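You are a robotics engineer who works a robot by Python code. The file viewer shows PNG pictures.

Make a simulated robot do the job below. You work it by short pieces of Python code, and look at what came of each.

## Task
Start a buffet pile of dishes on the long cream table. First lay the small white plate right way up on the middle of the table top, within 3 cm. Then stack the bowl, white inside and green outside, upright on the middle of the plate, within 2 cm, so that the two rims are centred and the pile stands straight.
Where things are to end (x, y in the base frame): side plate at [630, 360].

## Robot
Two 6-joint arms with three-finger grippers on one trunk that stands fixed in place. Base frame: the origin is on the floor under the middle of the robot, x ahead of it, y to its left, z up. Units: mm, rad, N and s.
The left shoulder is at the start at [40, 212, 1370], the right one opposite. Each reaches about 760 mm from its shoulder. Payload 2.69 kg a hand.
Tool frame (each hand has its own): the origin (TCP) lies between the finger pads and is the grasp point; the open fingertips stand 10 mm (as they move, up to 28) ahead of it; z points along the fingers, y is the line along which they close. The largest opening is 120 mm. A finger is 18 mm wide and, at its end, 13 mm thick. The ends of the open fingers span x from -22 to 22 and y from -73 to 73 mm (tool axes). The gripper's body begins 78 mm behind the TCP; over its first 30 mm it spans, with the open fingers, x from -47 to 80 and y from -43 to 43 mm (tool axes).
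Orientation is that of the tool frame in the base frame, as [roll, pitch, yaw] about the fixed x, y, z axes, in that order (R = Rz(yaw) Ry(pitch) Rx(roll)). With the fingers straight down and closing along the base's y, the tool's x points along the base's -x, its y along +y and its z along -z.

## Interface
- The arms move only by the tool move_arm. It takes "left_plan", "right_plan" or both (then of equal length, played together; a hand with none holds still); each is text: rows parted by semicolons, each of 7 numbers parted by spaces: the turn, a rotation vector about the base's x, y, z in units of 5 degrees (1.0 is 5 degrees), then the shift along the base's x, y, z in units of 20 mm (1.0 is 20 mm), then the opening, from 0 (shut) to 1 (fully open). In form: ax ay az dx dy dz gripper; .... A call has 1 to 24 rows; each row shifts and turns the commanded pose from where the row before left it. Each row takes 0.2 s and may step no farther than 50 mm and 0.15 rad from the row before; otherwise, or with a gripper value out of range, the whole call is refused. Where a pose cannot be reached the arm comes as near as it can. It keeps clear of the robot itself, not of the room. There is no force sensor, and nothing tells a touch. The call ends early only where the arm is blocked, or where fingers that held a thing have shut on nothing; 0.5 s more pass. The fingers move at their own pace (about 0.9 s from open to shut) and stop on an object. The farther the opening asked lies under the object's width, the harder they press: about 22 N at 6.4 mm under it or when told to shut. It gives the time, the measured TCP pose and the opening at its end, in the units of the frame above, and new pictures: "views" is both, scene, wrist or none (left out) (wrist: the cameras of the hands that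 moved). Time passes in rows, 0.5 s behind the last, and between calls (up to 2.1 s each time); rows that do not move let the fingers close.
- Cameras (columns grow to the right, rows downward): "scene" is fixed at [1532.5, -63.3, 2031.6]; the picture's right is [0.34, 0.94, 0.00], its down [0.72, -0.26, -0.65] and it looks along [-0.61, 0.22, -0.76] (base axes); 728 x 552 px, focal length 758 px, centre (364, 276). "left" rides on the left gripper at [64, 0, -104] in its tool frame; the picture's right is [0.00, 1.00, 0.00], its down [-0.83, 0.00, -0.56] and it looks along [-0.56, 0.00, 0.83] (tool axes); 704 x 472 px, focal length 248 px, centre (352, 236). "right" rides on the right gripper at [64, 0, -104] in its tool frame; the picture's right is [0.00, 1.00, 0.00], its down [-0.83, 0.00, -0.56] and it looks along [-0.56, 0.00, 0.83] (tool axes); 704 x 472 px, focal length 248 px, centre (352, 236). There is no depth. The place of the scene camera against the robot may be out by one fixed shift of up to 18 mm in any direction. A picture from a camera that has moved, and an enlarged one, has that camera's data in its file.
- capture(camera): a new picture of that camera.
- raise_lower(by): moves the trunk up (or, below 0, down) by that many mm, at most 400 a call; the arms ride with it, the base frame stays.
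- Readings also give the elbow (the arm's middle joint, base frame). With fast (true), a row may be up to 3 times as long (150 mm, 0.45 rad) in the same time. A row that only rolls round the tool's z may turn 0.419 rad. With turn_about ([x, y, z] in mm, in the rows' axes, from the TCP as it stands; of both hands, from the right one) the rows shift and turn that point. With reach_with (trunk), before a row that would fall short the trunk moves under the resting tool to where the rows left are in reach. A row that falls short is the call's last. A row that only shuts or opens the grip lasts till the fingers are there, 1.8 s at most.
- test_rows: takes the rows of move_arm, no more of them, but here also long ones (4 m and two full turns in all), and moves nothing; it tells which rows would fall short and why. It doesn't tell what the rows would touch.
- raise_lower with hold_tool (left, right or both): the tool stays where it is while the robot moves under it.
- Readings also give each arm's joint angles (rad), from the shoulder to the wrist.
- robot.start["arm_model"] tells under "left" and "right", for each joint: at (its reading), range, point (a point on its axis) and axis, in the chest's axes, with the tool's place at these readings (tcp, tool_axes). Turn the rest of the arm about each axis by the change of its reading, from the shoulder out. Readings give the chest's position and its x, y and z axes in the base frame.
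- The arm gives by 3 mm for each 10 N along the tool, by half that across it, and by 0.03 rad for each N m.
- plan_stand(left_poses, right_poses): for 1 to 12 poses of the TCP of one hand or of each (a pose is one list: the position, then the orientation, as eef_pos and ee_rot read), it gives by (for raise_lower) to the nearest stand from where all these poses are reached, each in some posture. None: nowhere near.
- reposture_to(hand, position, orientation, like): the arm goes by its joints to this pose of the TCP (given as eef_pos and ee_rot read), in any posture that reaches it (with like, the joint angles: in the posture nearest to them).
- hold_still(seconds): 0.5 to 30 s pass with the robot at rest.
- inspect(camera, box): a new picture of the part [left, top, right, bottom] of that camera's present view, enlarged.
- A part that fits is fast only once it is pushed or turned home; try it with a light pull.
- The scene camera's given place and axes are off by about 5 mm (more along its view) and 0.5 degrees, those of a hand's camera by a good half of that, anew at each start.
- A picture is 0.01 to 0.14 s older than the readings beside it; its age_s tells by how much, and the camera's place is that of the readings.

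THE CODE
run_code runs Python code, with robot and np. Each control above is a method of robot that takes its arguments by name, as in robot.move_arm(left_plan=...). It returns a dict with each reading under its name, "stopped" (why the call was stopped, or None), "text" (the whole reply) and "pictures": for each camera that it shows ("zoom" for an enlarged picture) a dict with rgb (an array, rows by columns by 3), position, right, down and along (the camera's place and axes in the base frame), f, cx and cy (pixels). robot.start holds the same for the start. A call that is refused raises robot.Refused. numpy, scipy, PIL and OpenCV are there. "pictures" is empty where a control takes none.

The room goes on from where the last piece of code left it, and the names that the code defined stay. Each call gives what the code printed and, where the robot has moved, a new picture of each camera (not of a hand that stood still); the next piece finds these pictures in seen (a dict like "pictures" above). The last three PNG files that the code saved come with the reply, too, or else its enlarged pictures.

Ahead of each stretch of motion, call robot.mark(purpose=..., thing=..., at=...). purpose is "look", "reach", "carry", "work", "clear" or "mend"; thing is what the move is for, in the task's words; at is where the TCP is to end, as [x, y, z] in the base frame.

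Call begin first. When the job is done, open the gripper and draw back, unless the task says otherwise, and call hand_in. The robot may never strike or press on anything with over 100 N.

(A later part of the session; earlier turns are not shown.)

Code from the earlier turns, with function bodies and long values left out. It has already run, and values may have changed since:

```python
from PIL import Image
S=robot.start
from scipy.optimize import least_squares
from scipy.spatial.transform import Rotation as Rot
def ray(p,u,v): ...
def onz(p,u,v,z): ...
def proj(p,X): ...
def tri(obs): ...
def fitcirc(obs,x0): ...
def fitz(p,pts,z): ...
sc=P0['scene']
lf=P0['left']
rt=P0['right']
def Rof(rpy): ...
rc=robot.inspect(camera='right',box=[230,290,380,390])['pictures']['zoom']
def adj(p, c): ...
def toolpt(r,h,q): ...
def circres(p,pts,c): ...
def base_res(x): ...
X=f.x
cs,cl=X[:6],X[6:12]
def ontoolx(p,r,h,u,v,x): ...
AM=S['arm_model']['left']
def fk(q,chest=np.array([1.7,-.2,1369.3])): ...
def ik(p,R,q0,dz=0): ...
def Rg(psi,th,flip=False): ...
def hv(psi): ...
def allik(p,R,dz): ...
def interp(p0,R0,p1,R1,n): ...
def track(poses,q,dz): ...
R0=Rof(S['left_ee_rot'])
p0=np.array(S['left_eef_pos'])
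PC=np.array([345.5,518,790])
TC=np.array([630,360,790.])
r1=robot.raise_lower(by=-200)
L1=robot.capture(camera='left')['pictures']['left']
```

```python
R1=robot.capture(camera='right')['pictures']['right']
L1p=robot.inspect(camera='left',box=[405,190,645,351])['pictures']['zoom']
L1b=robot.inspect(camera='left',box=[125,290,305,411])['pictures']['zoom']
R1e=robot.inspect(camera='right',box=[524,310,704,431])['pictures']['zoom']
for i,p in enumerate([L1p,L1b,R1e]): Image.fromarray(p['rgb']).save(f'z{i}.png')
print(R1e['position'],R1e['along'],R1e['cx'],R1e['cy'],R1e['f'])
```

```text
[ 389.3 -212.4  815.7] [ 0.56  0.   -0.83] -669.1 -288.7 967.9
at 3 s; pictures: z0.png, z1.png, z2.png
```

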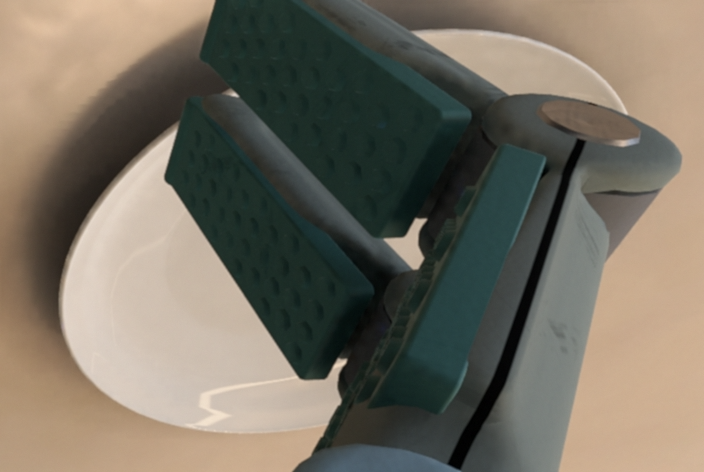

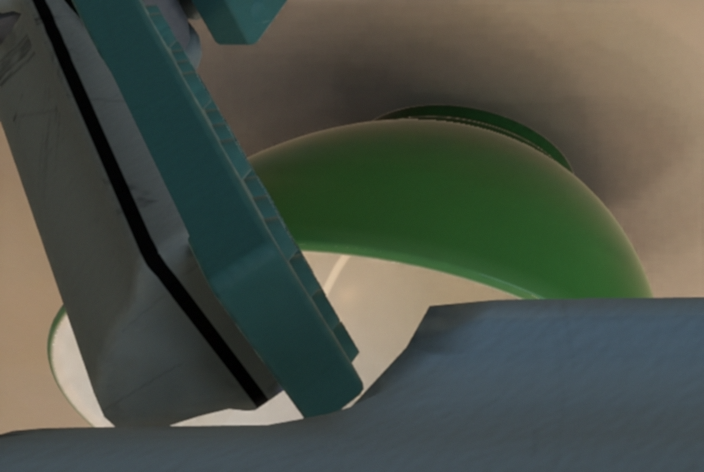

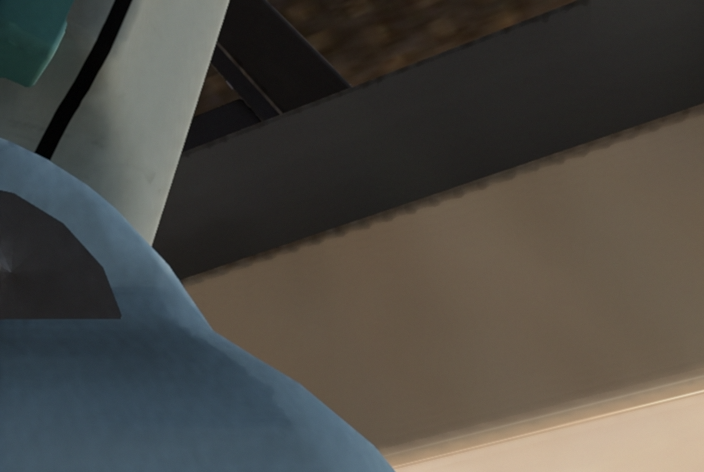

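```python
from scipy.ndimage import map_coordinates,gaussian_filter
def edge(p,a,b,n=8,w=5):
    g=gaussian_filter(p['rgb'].astype(float).mean(2),.6);a=np.array(a,float);b=np.array(b,float);d=(b-a)/np.linalg.norm(b-a);nn=np.array([-d[1],d[0]]);out=[]
    for s in np.linspace(0,1,n):
        c=a+(b-a)*s;ts=np.linspace(-w,w,81)
        v=np.mean([map_coordinates(g,[(c+k*d)[1]+ts*nn[1],(c+k*d)[0]+ts*nn[0]],order=1,mode='nearest') for k in range(-3,4)],0)
        m=(v[:8].mean()+v[-8:].mean())/2;out.append(c+ts[np.argmin(abs(v-m))]*nn+.5)
    return np.array(out)
e0=edge(lf,(352,5),(213,195));e1=np.r_[edge(L1,(299,5),(145,243)),edge(L1,(105,305),(25,432),4)]
print(e0,e1)
pL1=[(60,300),(70,250),(105,191),(150,143),(76,357),(120,402),(180,425),(250,433),(310,427),(420,30),(480,30),(540,42),(590,68),(622,104)]
bL1=[(48,350),(60,308),(62,395),(85,423),(310,246),(400,255),(480,277)]
def res2(x):
    cs,cl,cr=x[0:6],x[6:12],x[12:18];pl=x[18:22];bw=x[22:26];tx,ty,tz,yaw,L,W=x[26:32]
    a=np.array([np.cos(yaw),np.sin(yaw),0]);C=np.array([tx,ty,tz])
    n1=x[32:38]
    r=[base_res(x),n1[:3]/.7,n1[3:]/.1,circres(adj(L1p,cl+n1),pL1,pl)/.6,circres(adj(L1b,cl+n1),bL1,bw)/1.2]
    r.append([((onz(adj(lf,cl),u,v,tz)-C)@a+W/2)/1.5 for u,v in e0])
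    r.append([((onz(adj(L1,cl+n1),u,v,tz)-C)@a+W/2)/1.2 for u,v in e1[:10]])
    r.append([((onz(adj(R1e,cr),u,v,tz)-C)@a+W/2)/5 for u,v in [(395,462),(704,385)]])
    r.append([((onz(adj(rc,cr),u,v,tz)-C)@a+W/2)/1.5 for u,v in [(704,2),(450,178)]])
    return np.concatenate(r)
def show(f):
    sd=np.sqrt(np.diag(np.linalg.inv(f.jac.T@f.jac)))
    for n,s in [('scene',slice(0,6)),('left',slice(6,12)),('right',slice(12,18)),('plate',slice(18,22)),('bowl',slice(22,26)),('table',slice(26,32)),('rest',slice(32,None))]: print(n,f.x[s],sd[s])
    print('rms',f.fun.std(),abs(f.fun).max())
f=least_squares(res2,np.r_[X[:32],np.zeros(6)]);X=f.x;show(f);cs,cl=X[:6],X[6:12]
foot=[(380,116),(410,107),(445,105),(490,113),(530,130),(560,152)]
for z in (760,764,768): print(z,[np.linalg.norm(onz(adj(L1b,cl+X[32:38]),u,v,z)[:2]-X[22:24]).round(1) for u,v in foot])
def rows(p,R,poses,gs):
    out=[]
    if np.isscalar(gs): gs=[gs]*len(poses)
    for (p1,R1_),g in zip(poses,gs):
        rv=Rot.from_matrix(R1_@R.T).as_rotvec()/np.radians(5);d=(p1-p)/20
        out.append(' '.join(f'{v:.4f}' for v in [*rv,*d,g]));p,R=p1,R1_
    return '; '.join(out)
def ease(n,k=2):
    w=np.minimum(np.minimum(np.arange(1,n+1),np.arange(n,0,-1))/(k+1),1);return np.cumsum(w)/w.sum()
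def slerp(Ra,Rb,s): return Rot.from_rotvec(Rot.from_matrix(Rb@Ra.T).as_rotvec()*s).as_matrix()@Ra
cp=np.array(r1['left_eef_pos']);cR=Rof(r1['left_ee_rot'])
PSI=40;TH=25
pre=np.array([X[18],X[19],808.])-138*hv(PSI);Rpre=Rg(PSI,TH,1)
ss=ease(15)
poses=[(cp+(pre-cp)*s+hv(PSI)*15*np.sin(np.pi*s)+np.array([0,0,-3*np.sin(np.pi*s)]),slerp(cR,Rpre,s)) for s in ss]
gs=[1-(1-.2)*min(1,s*1.5) for s in ss]
Q,E,EL=track(poses,r1['left_joint angles'],-200);print(Q,E)
plan=rows(cp,cR,poses,gs);print(pre);print(robot.test_rows(left_plan=plan)['text'])
```

```text
[[352.     5.13]
 [332.14  32.27]
 [312.38  59.49]
 [292.53  86.63]
 [272.57 113.7 ]
 [252.71 140.85]
 [233.05 168.14]
 [213.3  195.35]] [[300.44   6.11]
 [277.5   39.5 ]
 [255.19  73.3 ]
 [232.77 107.02]
 [211.08 141.23]
 [189.4  175.43]
 [167.4  209.43]
 [145.29 243.36]
 [105.61 305.57]
 [ 78.52 347.63]
 [ 51.64 389.83]
 [ 24.76 432.03]]
scene [ 4.2  -5.21  8.51  0.34  0.09 -0.21] [5.06 4.26 3.61 0.14 0.17 0.12]
left [ 0.42 -0.03  1.9   0.25  0.29  0.24] [1.29 1.82 1.23 0.11 0.1  0.13]
right [ 0.29  0.47  0.27 -0.03 -0.    0.05] [1.77 1.9  1.79 0.2  0.2  0.22]
plate [344.57 518.77 783.58  84.78] [1.62 1.37 1.53 0.24]
bowl [448.21 230.02 832.87  74.34] [1.4  1.02 1.44 0.24]
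table [ 629.59  363.41  762.72    0.79 1222.19  721.25] [1.66 1.59 1.68 0.   3.15 2.33]
rest [-1.46  0.53  0.16  0.01 -0.08 -0.02] [0.48 0.52 0.49 0.08 0.07 0.08]
rms 0.5317278327196299 2.0896263700251616
760 [np.float64(31.9), np.float64(29.8), np.float64(28.4), np.float64(27.4), np.float64(28.1), np.float64(30.6)]
764 [np.float64(33.9), np.float64(33.6), np.float64(33.5), np.float64(33.1), np.float64(33.1), np.float64(34.0)]
768 [np.float64(36.9), np.float64(38.0), np.float64(38.7), np.float64(38.8), np.float64(38.4), np.float64(38.0)]
[[-0.35  1.42  0.    2.31  1.23 -1.41  0.73]
 [-0.38  1.45  0.    2.32  1.19 -1.38  0.75]
 [-0.35  1.36  0.    2.35  1.1  -1.49  0.71]
 [-0.34  1.27  0.    2.38  0.95 -1.59  0.64]
 [-0.35  1.19  0.    2.41  0.8  -1.67  0.57]
 [-0.37  1.11  0.    2.44  0.64 -1.71  0.47]
 [-0.41  1.04  0.    2.46  0.47 -1.73  0.37]
 [-0.46  0.96  0.    2.47  0.29 -1.72  0.26]
 [-0.52  0.89  0.    2.47  0.12 -1.67  0.16]
 [-0.59  0.82  0.    2.47 -0.05 -1.59  0.07]
 [-0.65  0.76  0.    2.45 -0.21 -1.49 -0.  ]
 [-0.72  0.7   0.    2.41 -0.36 -1.37 -0.04]
 [-0.78  0.64  0.    2.37 -0.52 -1.24 -0.05]
 [-0.82  0.6   0.    2.31 -0.67 -1.11 -0.03]
 [-0.85  0.58  0.    2.26 -0.79 -1.03  0.01]
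 [-0.86  0.57  0.    2.24 -0.84 -0.99  0.04]] [0. 0. 0. 0. 0. 0. 0. 0. 0. 0. 0. 0. 0. 0. 0.]
[238.86 430.07 808.  ]
every row is in reach
at 3 s; pictures: scene
```

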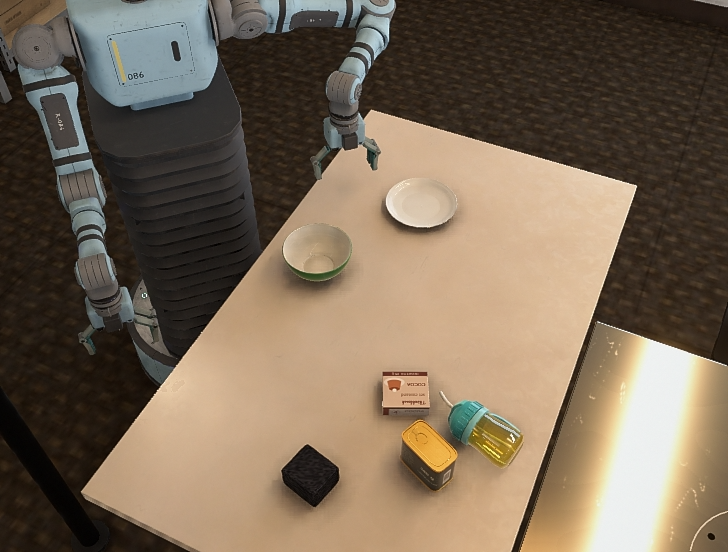

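```python
robot.mark(purpose='reach',thing='small white plate',at=pre.tolist())
r2=robot.move_arm(left_plan=plan);print(r2['text'])
cp,cR=poses[-1]
L2=robot.capture(camera='left')['pictures']['left']
L2p=robot.inspect(camera='left',box=[280,80,520,280])['pictures']['zoom']
S2=robot.inspect(camera='scene',box=[335,135,465,235])['pictures']['zoom']
for i,p in enumerate([L2p,S2]): Image.fromarray(p['rgb']).save(f'y{i}.png')
print(Rot.from_matrix(Rof(r2['left_ee_rot'])@cR.T).as_rotvec()*1000)
```

```text
t: 6.2
left_eef_pos: [237.5, 429.6, 805.9]
left_ee_rot: [2.012, -0.003, 2.268]
left_width: 24.4
left_joint angles: [-0.857, 0.562, 0.0, 2.234, -0.841, -0.991, 0.026]
left_elbow: [-128.7, 369.3, 987.1]
right_eef_pos: [453.4, -211.8, 711.5]
right_ee_rot: [3.141, 0.0, -3.141]
right_width: 119.8
right_joint angles: [0.536, 0.0, 0.0, 1.15, 0.0, -1.688, 0.0]
right_elbow: [213.4, -210.7, 930.8]
left joints allow a turn about the tool's z of: [2.967, -2.967]
trunk travel left (down, up): [-297.0, 200.0]
chest position: [-0.4, 0.1, 1168.7]
chest axes: [[1.0, 0.0, -0.0001], [0.0, 1.0, -0.0002], [0.0001, 0.0002, 1.0]]
[-0.83  5.66 -0.92]
at 6 s; pictures: scene, left, y0.png, y1.png
```

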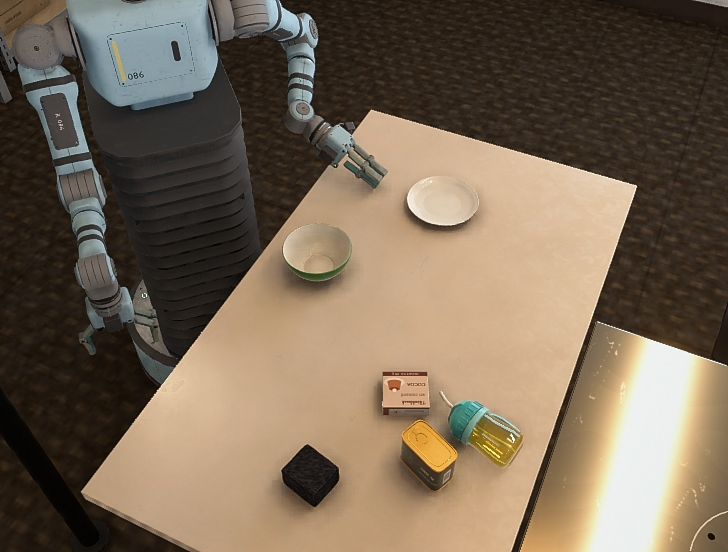

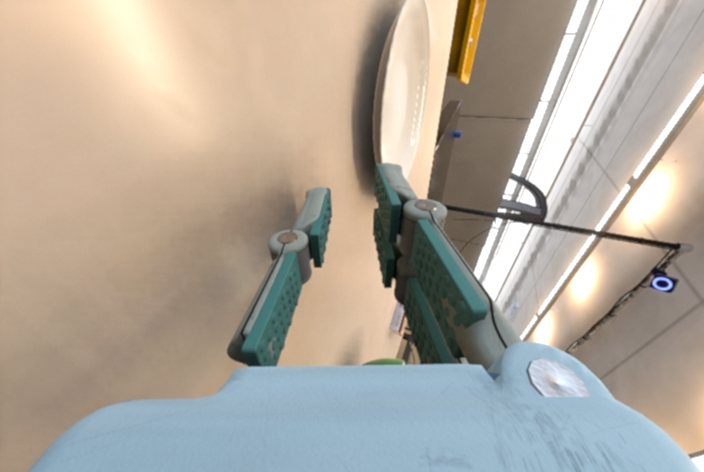

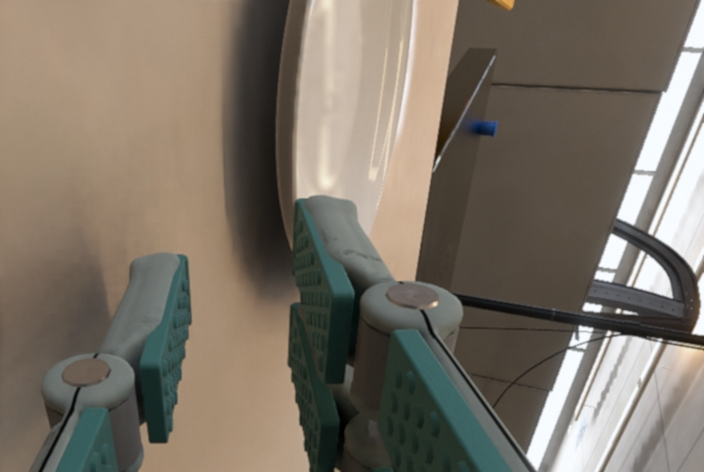

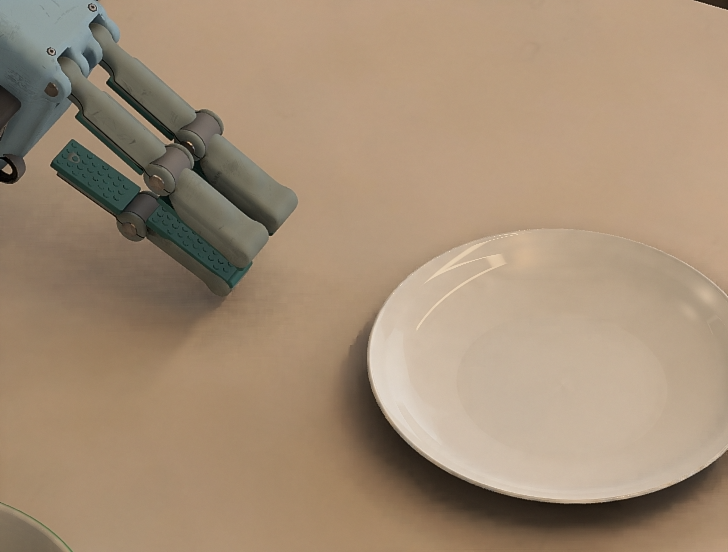

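```python
L2p=robot.inspect(camera='left',box=[250,0,550,201])['pictures']['zoom']
S2p=robot.inspect(camera='scene',box=[388,158,498,242])['pictures']['zoom']
L2f=robot.inspect(camera='left',box=[285,140,405,220])['pictures']['zoom']
for i,p in enumerate([L2p,S2p,L2f]): Image.fromarray(p['rgb']).resize((p['rgb'].shape[1]*2,p['rgb'].shape[0]*2),Image.BICUBIC).save(f'y{i}.png')
```

```text
at 7 s; pictures: y0.png, y1.png, y2.png
```

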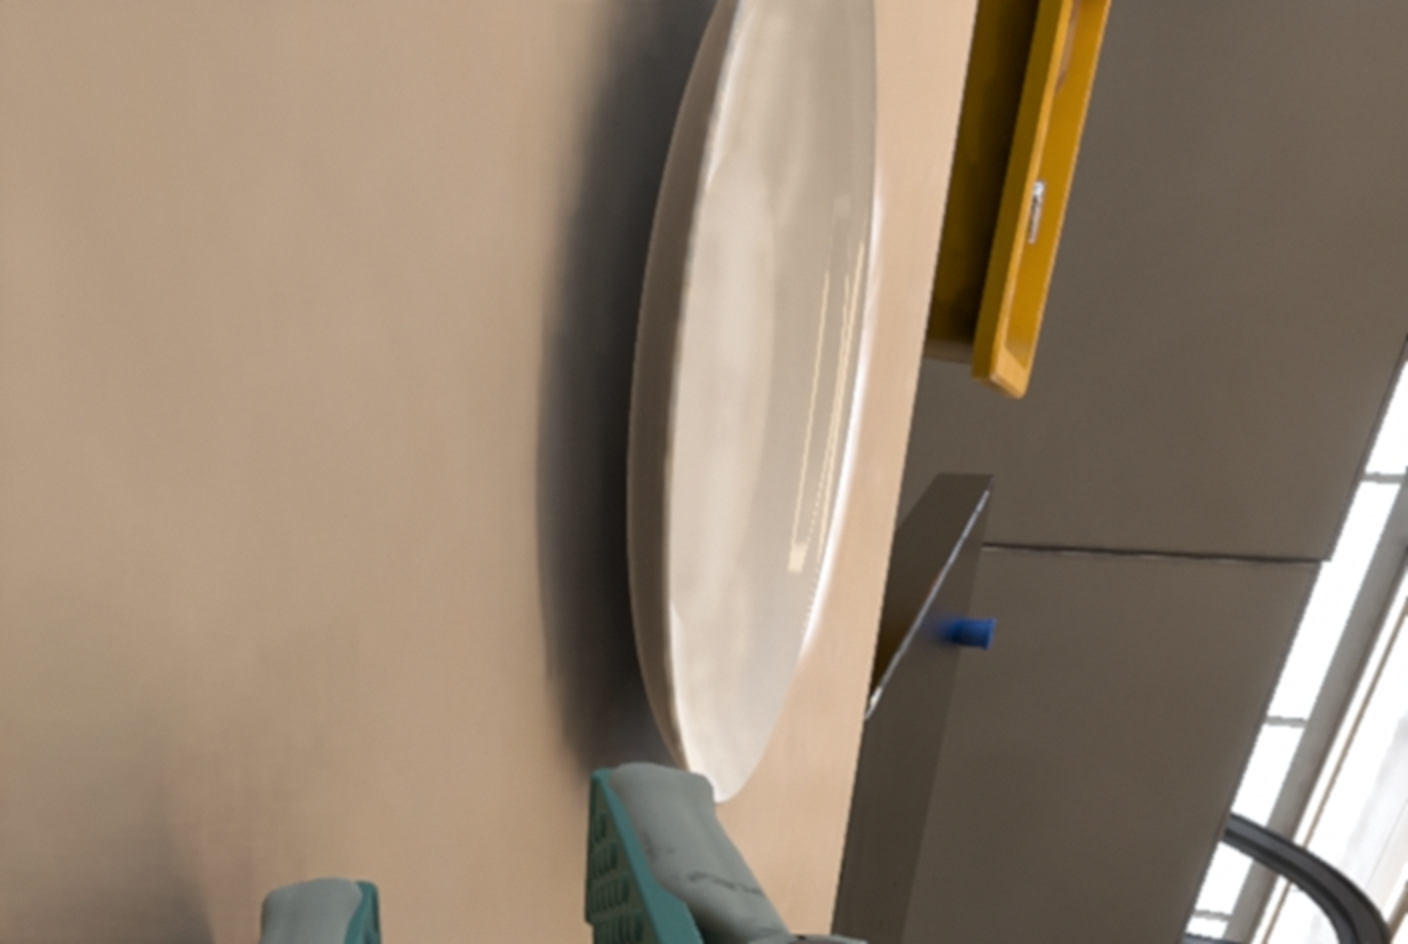

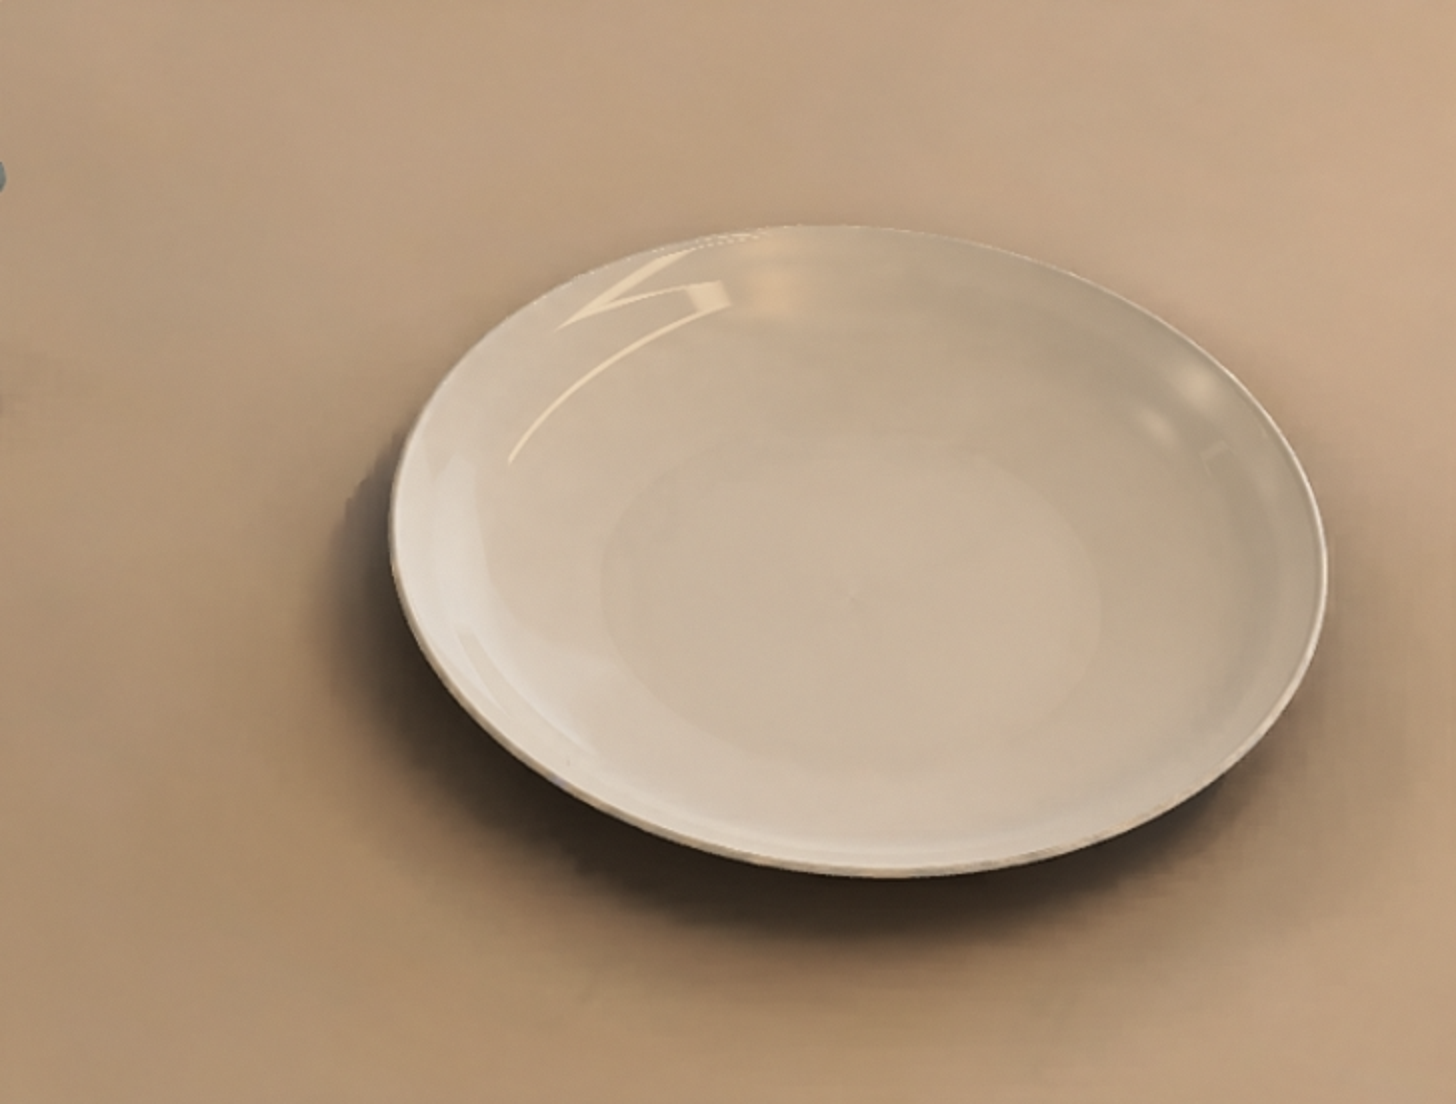

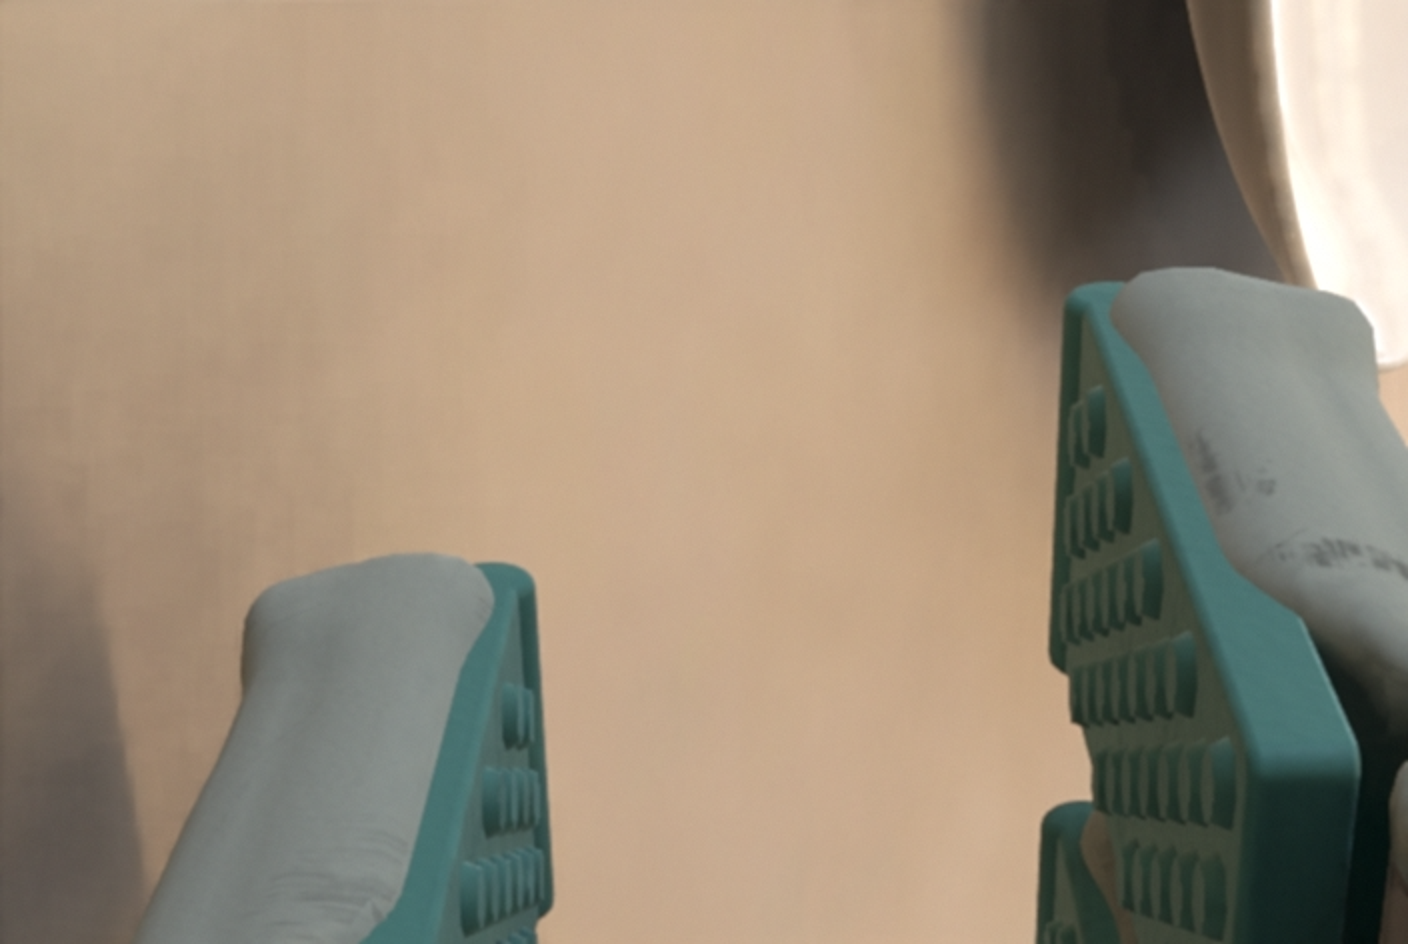

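```python
pS2=np.array([(389,530),(410,432),(480,343),(580,275),(700,237),(830,224),(960,238),(1080,277),(1200,347),(1290,452),(1329,575),(1295,698),(1200,790),(1060,855),(890,878),(720,857),(570,797),(450,692)])/2
pL2=np.array([(738,0),(705,190),(682,330),(672,480),(671,620),(686,750),(722,802),(760,765),(810,650),(845,520),(872,340),(883,200),(875,20)])/2
def circpix(p,pts,c):
    a=np.linspace(0,2*np.pi,721);P=proj(p,np.stack([c[0]+c[3]*np.cos(a),c[1]+c[3]*np.sin(a),c[2]+0*a],1));out=[]
    for q in pts:
        i=min(np.argmin(np.linalg.norm(P-q,axis=1)),719);d=P[i+1]-P[i];d/=np.linalg.norm(d);e=q-P[i];out.append(d[0]*e[1]-d[1]*e[0])
    return np.array(out)
def res3(x):
    cs,cl=x[0:6],x[6:12];pl=np.r_[x[38:40],x[20:22]];n=x[40:46];tz_=x[46];tx,ty,tz,yaw,L,W=x[26:32]
    a=np.array([np.cos(yaw),np.sin(yaw),0]);C=np.array([tx,ty,tz])
    r=[res2(x[:38]),n[:3]/.7,n[3:]/.1,circres(adj(S2p,cs),pS2,pl)/.7,circpix(adj(L2p,cl+n),pL2,pl+[0,0,.7,0])/2.]
    r.append([((onz(adj(L2p,cl+n),u/2,v/2,tz)-C)@a-W/2)/20 for u,v in [(977,0),(833,930)]])
    r.append((proj(adj(S2,cs),toolpt(r2,'left',(-9,-12.2,tz_)))[0]-(232,286))/3)
    r.append((proj(adj(S2,cs),toolpt(r2,'left',(9,-12.2,tz_)))[0]-(253,262))/3)
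    for q,uv in [((9,-12.2,tz_),(533,562)),((-9,-12.2,tz_),(553,915)),((22,12.2,tz_),(1067,281)),((4,12.2,tz_),(1049,670)),((-4,12.2,tz_),(1043,800))]:
        r.append((proj(adj(L2f,cl+n),toolpt(r2,'left',q))[0]-np.array(uv)/2)/7)
    return np.concatenate(r)
f=least_squares(res3,np.r_[X[:38],350,565,np.zeros(6),27]);X=f.x;show(f);print(f.fun[-30:]);cs,cl=X[:6],X[6:12]
PC=np.array([X[38],X[39],0]);A2=adj(L2p,cl+X[40:46])
print(A2['position'])
for u,v in [(716,0),(680,70),(655,190),(635,350),(627,480),(632,620),(650,720),(668,760)]:
    out=[]
    for z in np.arange(768,785,2.):
        out.append(np.linalg.norm((onz(A2,u/2,v/2,z)-PC)[:2]))
    print(u,v,np.array(out))
for uv in [(243,650),(250,610),(290,575),(410,553),(533,570)]: print(ontoolx(adj(L2f,cl+X[40:46]),r2,'left',uv[0]/2,uv[1]/2,8))
```

```text
scene [  8.92 -11.36   5.89   0.18  -0.04  -0.4 ] [4.59 3.74 3.15 0.12 0.15 0.1 ]
left [-0.12  0.76  1.2   0.2   0.39  0.17] [0.66 0.75 0.93 0.1  0.08 0.12]
right [ 1.01  1.63 -0.25 -0.14  0.07  0.02] [1.75 1.74 1.65 0.19 0.2  0.21]
plate [344.48 518.68 785.64  84.71] [0.79 0.69 0.52 0.18]
bowl [448.49 230.6  834.72  74.25] [0.76 0.66 0.63 0.22]
table [ 630.    364.14  764.15    0.79 1222.02  721.02] [1.26 1.23 1.1  0.   2.63 2.05]
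rest [ -1.28   0.77  -0.16  -0.01  -0.07  -0.03 360.95 592.85  -1.33   0.64   0.84  -0.14  -0.18   0.03  26.48] [0.47 0.49 0.46 0.08 0.07 0.07 0.91 0.8  0.58 0.61 0.65 0.09 0.09 0.09 1.04]
rms 0.7876737841116161 4.153259505542777
[ 0.81  2.54 -0.2   0.21 -0.84 -1.59 -2.73 -4.15 -1.15  1.03  2.12  1.73  1.15 -1.72 -0.86  0.43 -1.09  0.02 -1.29 -0.02  0.06 -0.13 -0.06 -1.35
 -0.    0.12 -0.06 -1.04 -0.17  0.33]
[126.23 417.78 848.88]
716 0 [68.34 69.15 70.62 72.73 75.43 78.64 82.31 86.38 90.8 ]
680 70 [64.81 67.72 71.1  74.87 78.99 83.4  88.07 92.94 97.99]
655 190 [58.42 62.94 67.72 72.7  77.84 83.13 88.52 94.   99.56]
635 350 [52.72 58.52 64.34 70.19 76.07 81.95 87.85 93.75 99.67]
627 480 [51.64 57.48 63.36 69.26 75.17 81.09 87.02 92.96 98.91]
632 620 [54.33 58.61 63.22 68.11 73.21 78.48 83.9  89.43 95.06]
650 720 [63.7  64.87 66.74 69.24 72.32 75.89 79.9  84.28 88.98]
668 760 [73.56 72.31 71.8  72.06 73.08 74.82 77.24 80.27 83.85]
[  8.   -24.83  18.75]
[  8.   -25.17  23.19]
[  8.   -23.87  27.26]
[  8.   -18.45  29.86]
[  8.   -12.39  27.7 ]
at 7 s; pictures: none, as the robot has not moved
```

```python
cp=np.array([237.8,429.6,805.8])
def bez(P,s):
    P=[np.array(p,float) for p in P]
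    while len(P)>1:P=[a+(b-a)*s for a,b in zip(P,P[1:])]
    return P[0]
def go(poses,gs,test=True,**k):
    global cp,cR
    plan=rows(cp,cR,poses,gs)
    if test:
        t=robot.test_rows(left_plan=plan)['text']
        if 'every row is in reach' not in t: print(t);raise RuntimeError('reach')
    r=robot.move_arm(left_plan=plan,**k);cp,cR=poses[-1]
    print('t',r['t'],'stopped',r['stopped'],'pos',r['left_eef_pos'],'cmd',cp,'roterr',Rot.from_matrix(Rof(r['left_ee_rot'])@cR.T).as_rotvec()*1000,'w',r['left_width'],r['left_joint angles'],r['chest position'])
    return r
def save(ps,k=1):
    for i,p in enumerate(ps):
        im=Image.fromarray(p['rgb']);im.resize((im.width*k,im.height*k),Image.BICUBIC).save(f'y{i}.png')
PSI=43;TH=32;Rp=Rg(PSI,TH,1)
def tcp_for_tip(r,z): return PC-r*hv(PSI)+[0,0,z]-Rp@np.array([0,-12.2,27.5])
tgt=tcp_for_tip(82,777.3)
poses=[(bez([cp,tgt-45*hv(PSI)+[0,0,1],tgt],s),slerp(cR,Rp,s)) for s in ease(8)]
robot.mark(purpose='reach',thing='small white plate',at=tcp_for_tip(72,775.5).tolist())
r3=go(poses,.2)
L3=robot.inspect(camera='left',box=[270,140,420,240])['pictures']['zoom']
L3w=robot.inspect(camera='left',box=[200,0,650,302])['pictures']['zoom']
S3=robot.inspect(camera='scene',box=[375,150,495,241])['pictures']['zoom']
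save([L3,L3w,S3],2)
```

```text
t 8.6 stopped None pos [289.7, 526.7, 803.5] cmd [288.66 525.43 802.22] roterr [-0.53 -0.9   0.71] w 24.4 [-0.771, 1.077, 0.0, 2.028, -0.384, -1.028, 0.283] [-0.3, 0.1, 1168.7]
at 9 s; pictures: scene, left, y0.png, y1.png, y2.png
```

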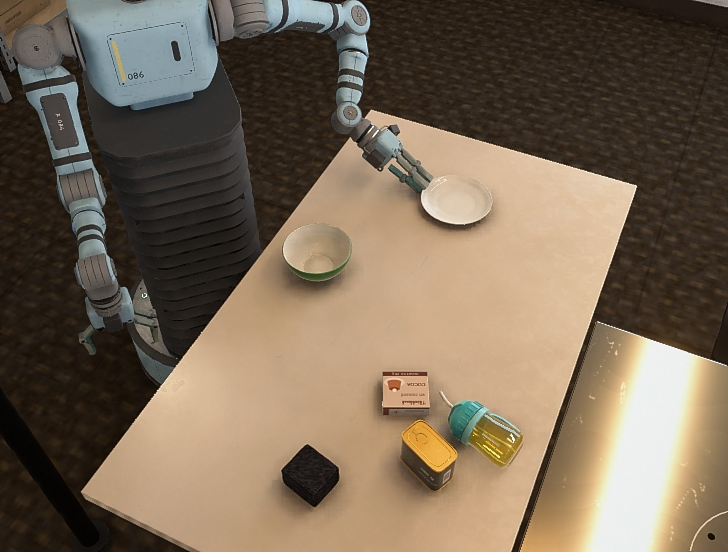

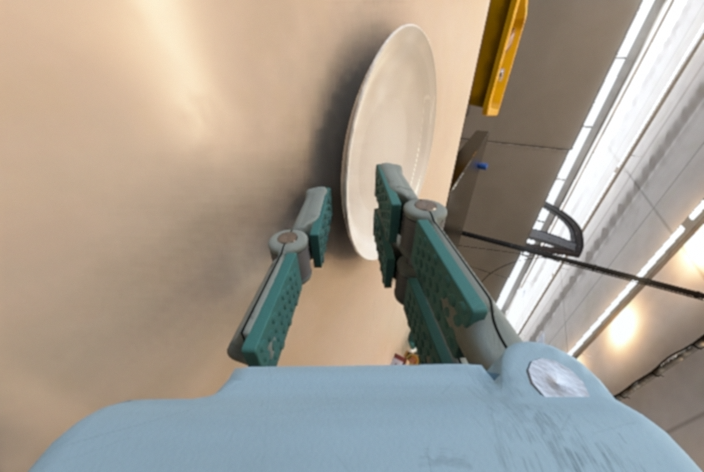

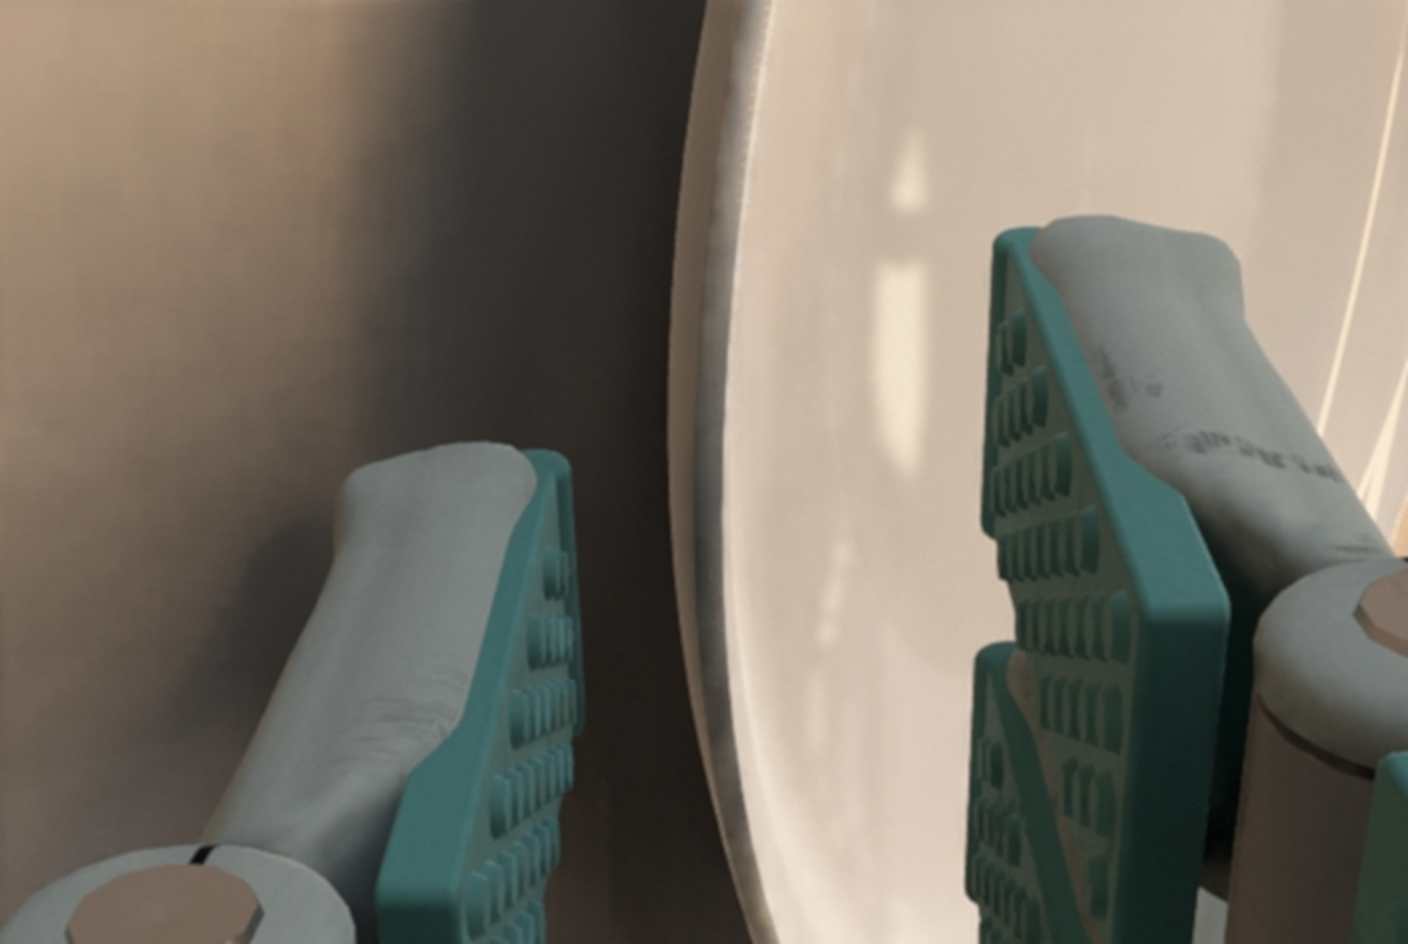

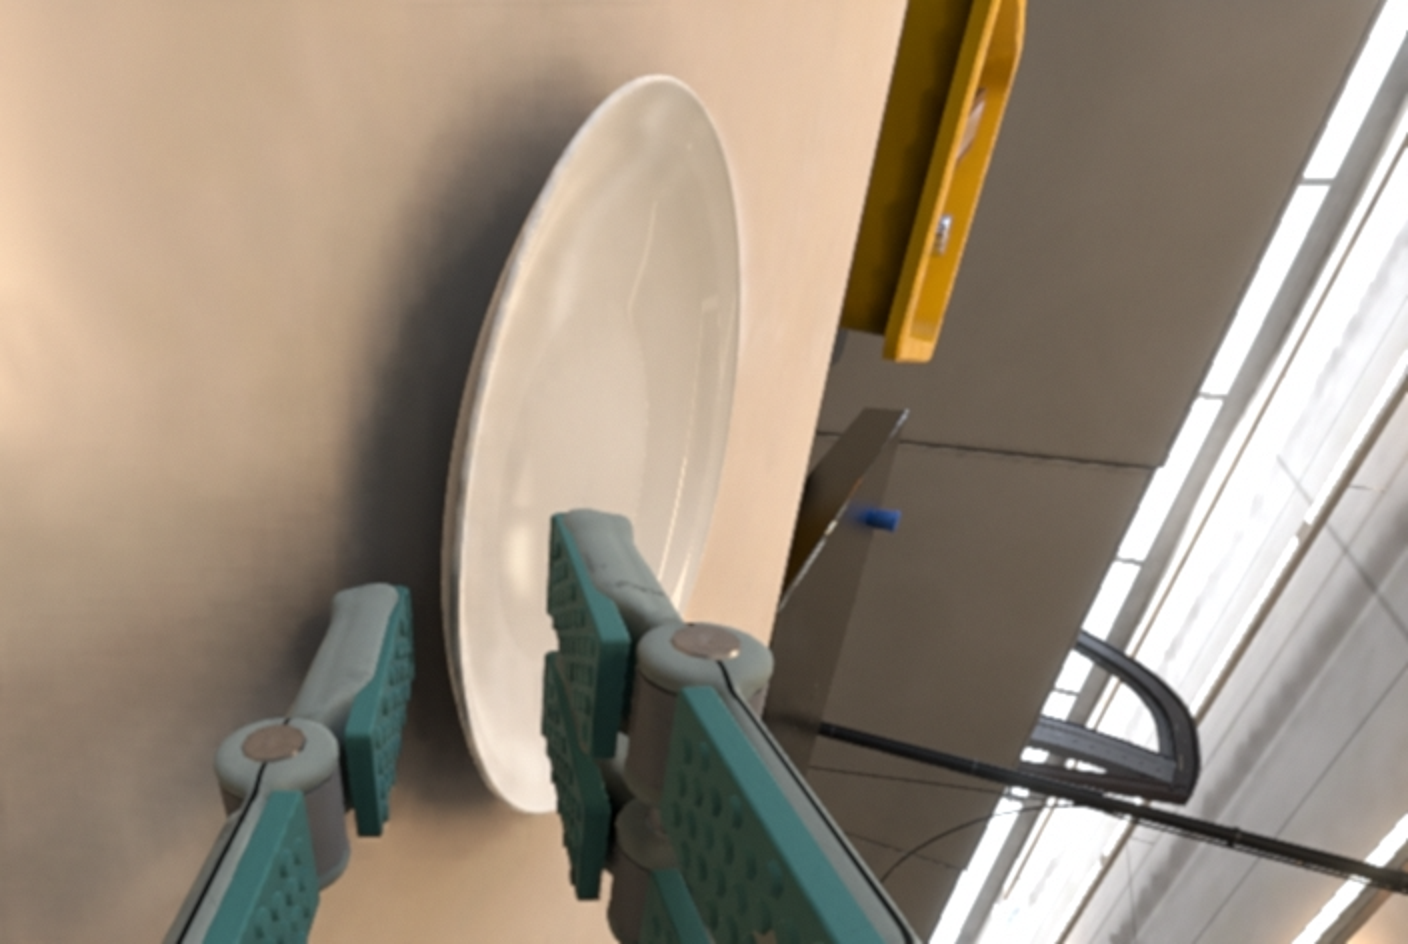

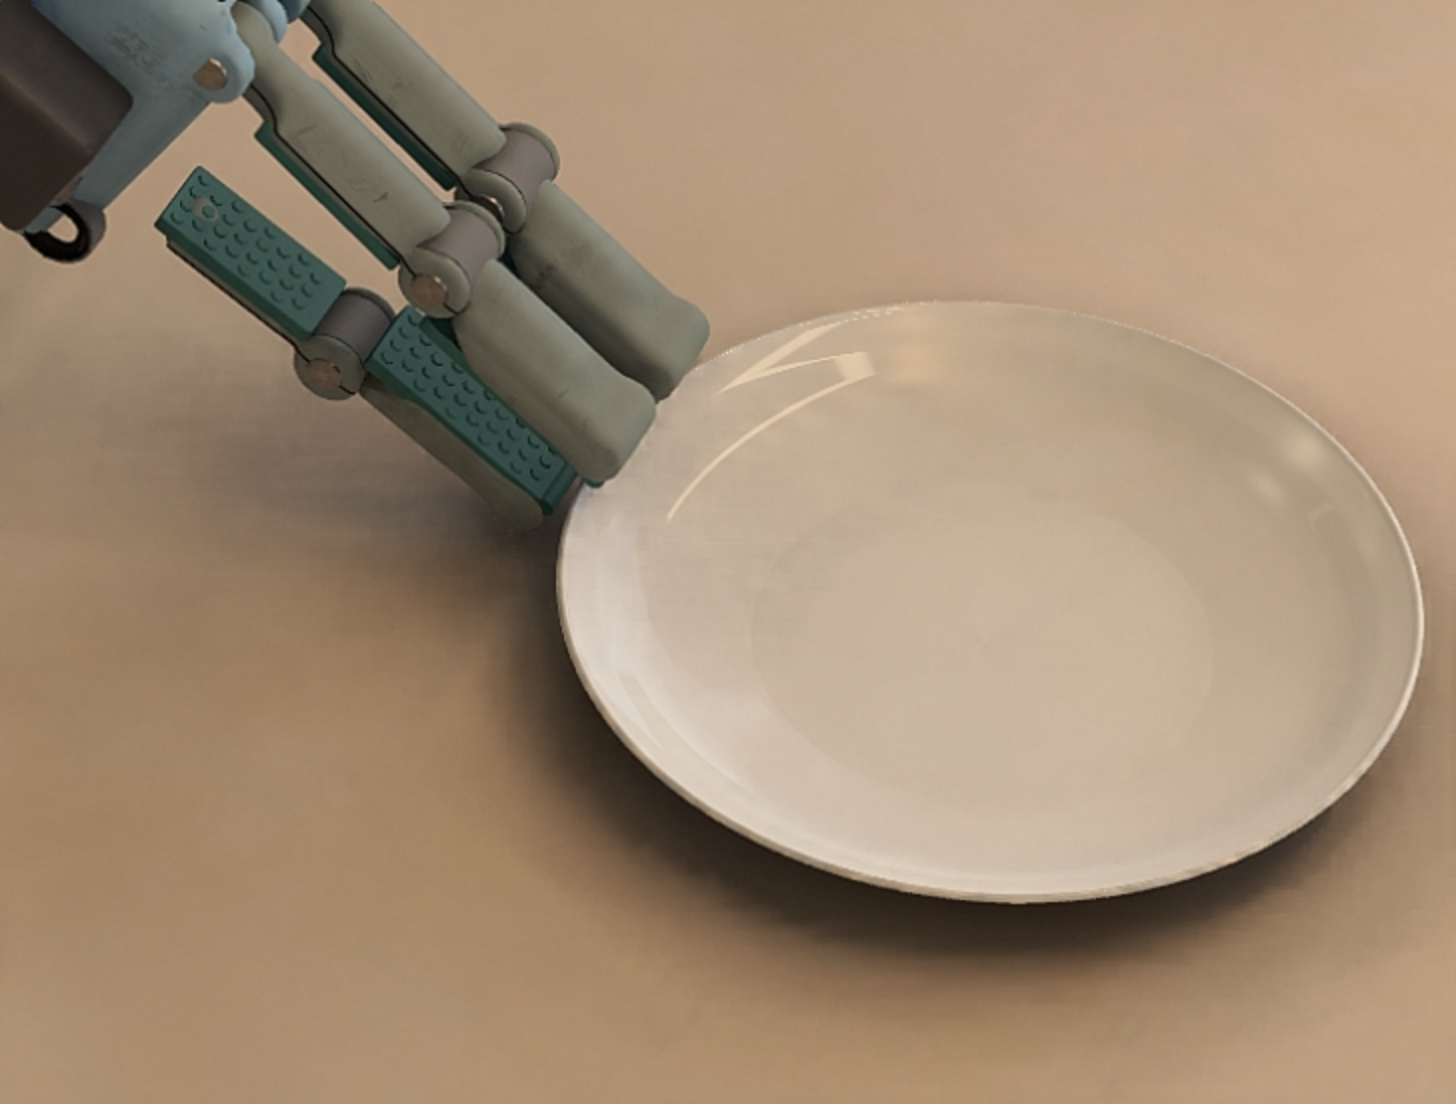

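```python
S3b=robot.inspect(camera='scene',box=[375,150,495,241]);print(S3b['text']);S3b=S3b['pictures']['zoom']
L3b=robot.inspect(camera='left',box=[200,0,650,302])['pictures']['zoom']
for p in (S3,S3b): print(edge(p,(278,280),(279,300),2,6).ravel(),edge(p,(490,451),(520,451),2,6).ravel())
for p in (L3w,L3b): print(edge(p,(221,270),(221,290),2,6).ravel(),edge(p,(325,37),(333,37),2,6).ravel())
pS3=np.array([(556,575),(570,505),(720,350),(820,315),(950,300),(1080,313),(1200,354),(1310,428),(1390,520),(1424,625),(1395,740),(1300,830),(1170,885),(1020,903),(870,887),(720,826),(610,728)])/2
pL3=np.array([(658,74),(620,88),(565,155),(520,235),(482,360),(462,480),(455,600),(462,715),(485,780),(530,812),(697,590),(722,470),(742,340),(743,230),(722,135),(695,92)])/2
def res3(x):
    cs,cl=x[0:6],x[6:12];pl=np.r_[x[38:40],x[20:22]];n=x[40:46];tz_=x[46];tx,ty,tz,yaw,L,W=x[26:32]
    a=np.array([np.cos(yaw),np.sin(yaw),0]);C=np.array([tx,ty,tz])
    r=[res2(x[:38]),n[:3]/.7,n[3:]/.1,circres(adj(S3,cs),pS3,pl)/.7,circpix(adj(L3w,cl+n),pL3,pl+[0,0,.3,0])/1.5]
    r.append([((onz(adj(L3w,cl+n),u/2,v/2,tz)-C)@a-W/2)/20 for u,v in [(908,0),(777,610)]])
    r.append((proj(adj(S2,cs),toolpt(r2,'left',(-9,-12.2,tz_)))[0]-(232,286))/3)
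    r.append((proj(adj(S2,cs),toolpt(r2,'left',(9,-12.2,tz_)))[0]-(253,262))/3)
    r.append((proj(adj(S3,cs),toolpt(r3,'left',(-9,-12.2,tz_)))[0]-(275.5,256.5))/3)
    for q,uv in [((9,-12.2,tz_),(569,450)),((-9,-12.2,tz_),(585,732)),((22,12.2,tz_),(995,226)),((4,12.2,tz_),(981,537)),((-4,12.2,tz_),(975,642)),((-22,12.2,tz_),(964,900))]:
        r.append((proj(adj(L3,cl+n),toolpt(r3,'left',q))[0]-np.array(uv)/2)/4)
    return np.concatenate(r)
f=least_squares(res3,np.r_[X[:38],361,600,np.zeros(6),27]);X=f.x;show(f);print(f.fun[-36:]);cs,cl=X[:6],X[6:12]
PC=np.array([X[38],X[39],0]);A3=adj(L3,cl+X[40:46])
tip=toolpt(r3,'left',(0,-12.2,27.5));print('tip',tip,(PC-tip)@hv(PSI),(PC-tip)@hv(PSI+90))
for u,v in [(707,0),(680,200),(668,420),(676,600),(705,780)]:
    print(np.array([np.linalg.norm((onz(A3,u/2,v/2,z)-PC)[:2]) for z in np.arange(772,787,2.)]))
for uv in [(690,500),(722,500),(700,690),(728,690)]: print(ontoolx(A3,r3,'left',uv[0]/2,uv[1]/2,0))
print('shadow',[onz(A3,295/2,520/2,z) for z in (762,764,766)], toolpt(r3,'left',(9,-25,24)))
```

```text
6.07 times; it has an f, cx and cy of its own
[280.   280.43 280.4  300.46] [490.5  450.15 520.5  450.9 ]
[280.   280.43 280.4  300.46] [490.5  450.15 520.5  450.9 ]
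[221.2  270.5  220.15 290.5 ] [325.5   36.45 333.5   34.5 ]
[221.2  270.5  220.15 290.5 ] [325.5   36.45 333.5   42.6 ]
scene [  3.95 -10.78   9.8    0.19   0.1   -0.28] [4.58 3.72 2.92 0.12 0.15 0.1 ]
left [0.22 0.95 2.14 0.23 0.25 0.27] [0.65 0.73 0.84 0.1  0.08 0.11]
right [ 0.55  1.12 -0.53 -0.05  0.05  0.08] [1.74 1.74 1.65 0.19 0.2  0.21]
plate [345.25 517.77 785.29  84.57] [0.66 0.58 0.53 0.18]
bowl [448.37 229.85 834.33  74.13] [0.72 0.6  0.67 0.22]
table [ 629.73  362.53  764.13    0.79 1219.39  719.29] [1.21 1.14 1.11 0.   2.48 1.97]
rest [ -1.59   0.83  -0.27  -0.03  -0.06  -0.01 364.02 599.59   0.02  -0.36   0.6    0.04  -0.08  -0.01  27.06] [0.47 0.48 0.44 0.08 0.07 0.07 0.75 0.63 0.55 0.58 0.56 0.09 0.09 0.09 0.97]
rms 0.6222209843257673 2.2657156812366317
[-0.33  0.17 -0.19  1.45  0.67 -0.38 -1.02 -0.04  0.06 -0.34  1.82 -0.06  0.79  1.04  0.06 -0.79 -0.11  0.27 -0.51 -0.43 -0.74 -0.49  0.25 -0.17
  0.48  0.77  0.4  -1.23 -0.07  1.15 -0.03 -0.83  0.04  0.82  0.02 -1.26]
tip [302.04 538.19 778.59] 87.19831574804337 2.6338321114267704
[67.17 70.29 73.41 76.53 79.65 82.78 85.91 89.04]
[67.05 70.17 73.3  76.43 79.56 82.69 85.83 88.96]
[67.6  70.53 73.48 76.46 79.46 82.48 85.51 88.55]
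[68.62 71.18 73.81 76.49 79.23 82.02 84.86 87.73]
[70.75 72.64 74.66 76.8  79.06 81.41 83.86 86.4 ]
[ 0.   -5.82 41.01]
[ 0.   -3.7  40.97]
[ 0.   -4.61 14.52]
[ 0.   -3.02 14.5 ]
shadow [array([294.64, 536.09, 762.  ]), array([292.28, 535.61, 764.  ]), array([289.93, 535.13, 766.  ])] [288.78 538.11 769.57]
at 9 s; pictures: 032_zoom.png, 033_zoom.png
```

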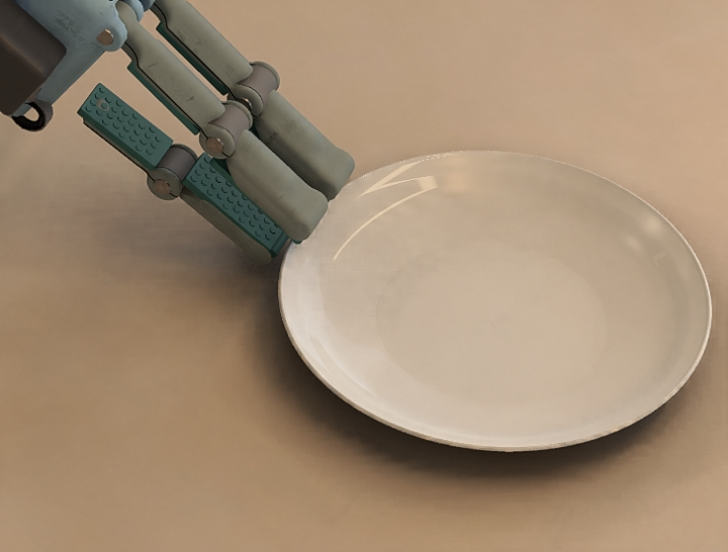

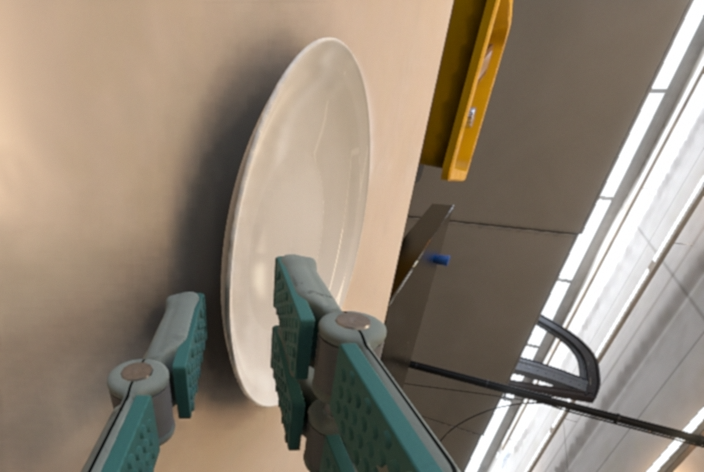

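```python
d=16.5*hv(PSI)+2.6*hv(PSI+90)
tgt=cp+d+[0,0,-3.0]
robot.mark(purpose='reach',thing='small white plate',at=tgt.tolist())
poses=[(cp+d*a+np.array([0,0,-3.0*b]),cR) for a,b in [(.35,.7),(.7,1),(.92,1),(1,1),(1,1),(1,1),(1,1)]]
r4=go(poses,[.2,.2,.2,.2,.2,.1,0])
L4=robot.inspect(camera='left',box=[270,140,420,240])['pictures']['zoom']
L4w=robot.inspect(camera='left',box=[200,0,650,302])['pictures']['zoom']
S4=robot.inspect(camera='scene',box=[383,150,503,241])['pictures']['zoom']
save([L4,L4w,S4],2)
```

```text
t 10.4 stopped None pos [299.0, 539.3, 799.3] cmd [298.95 538.58 799.22] roterr [-4.03 -0.07  0.71] w 5.3 [-0.719, 1.066, 0.0, 1.96, -0.353, -0.972, 0.246] [-0.3, 0.2, 1168.7]
at 10 s; pictures: scene, left, y0.png, y1.png, y2.png
```

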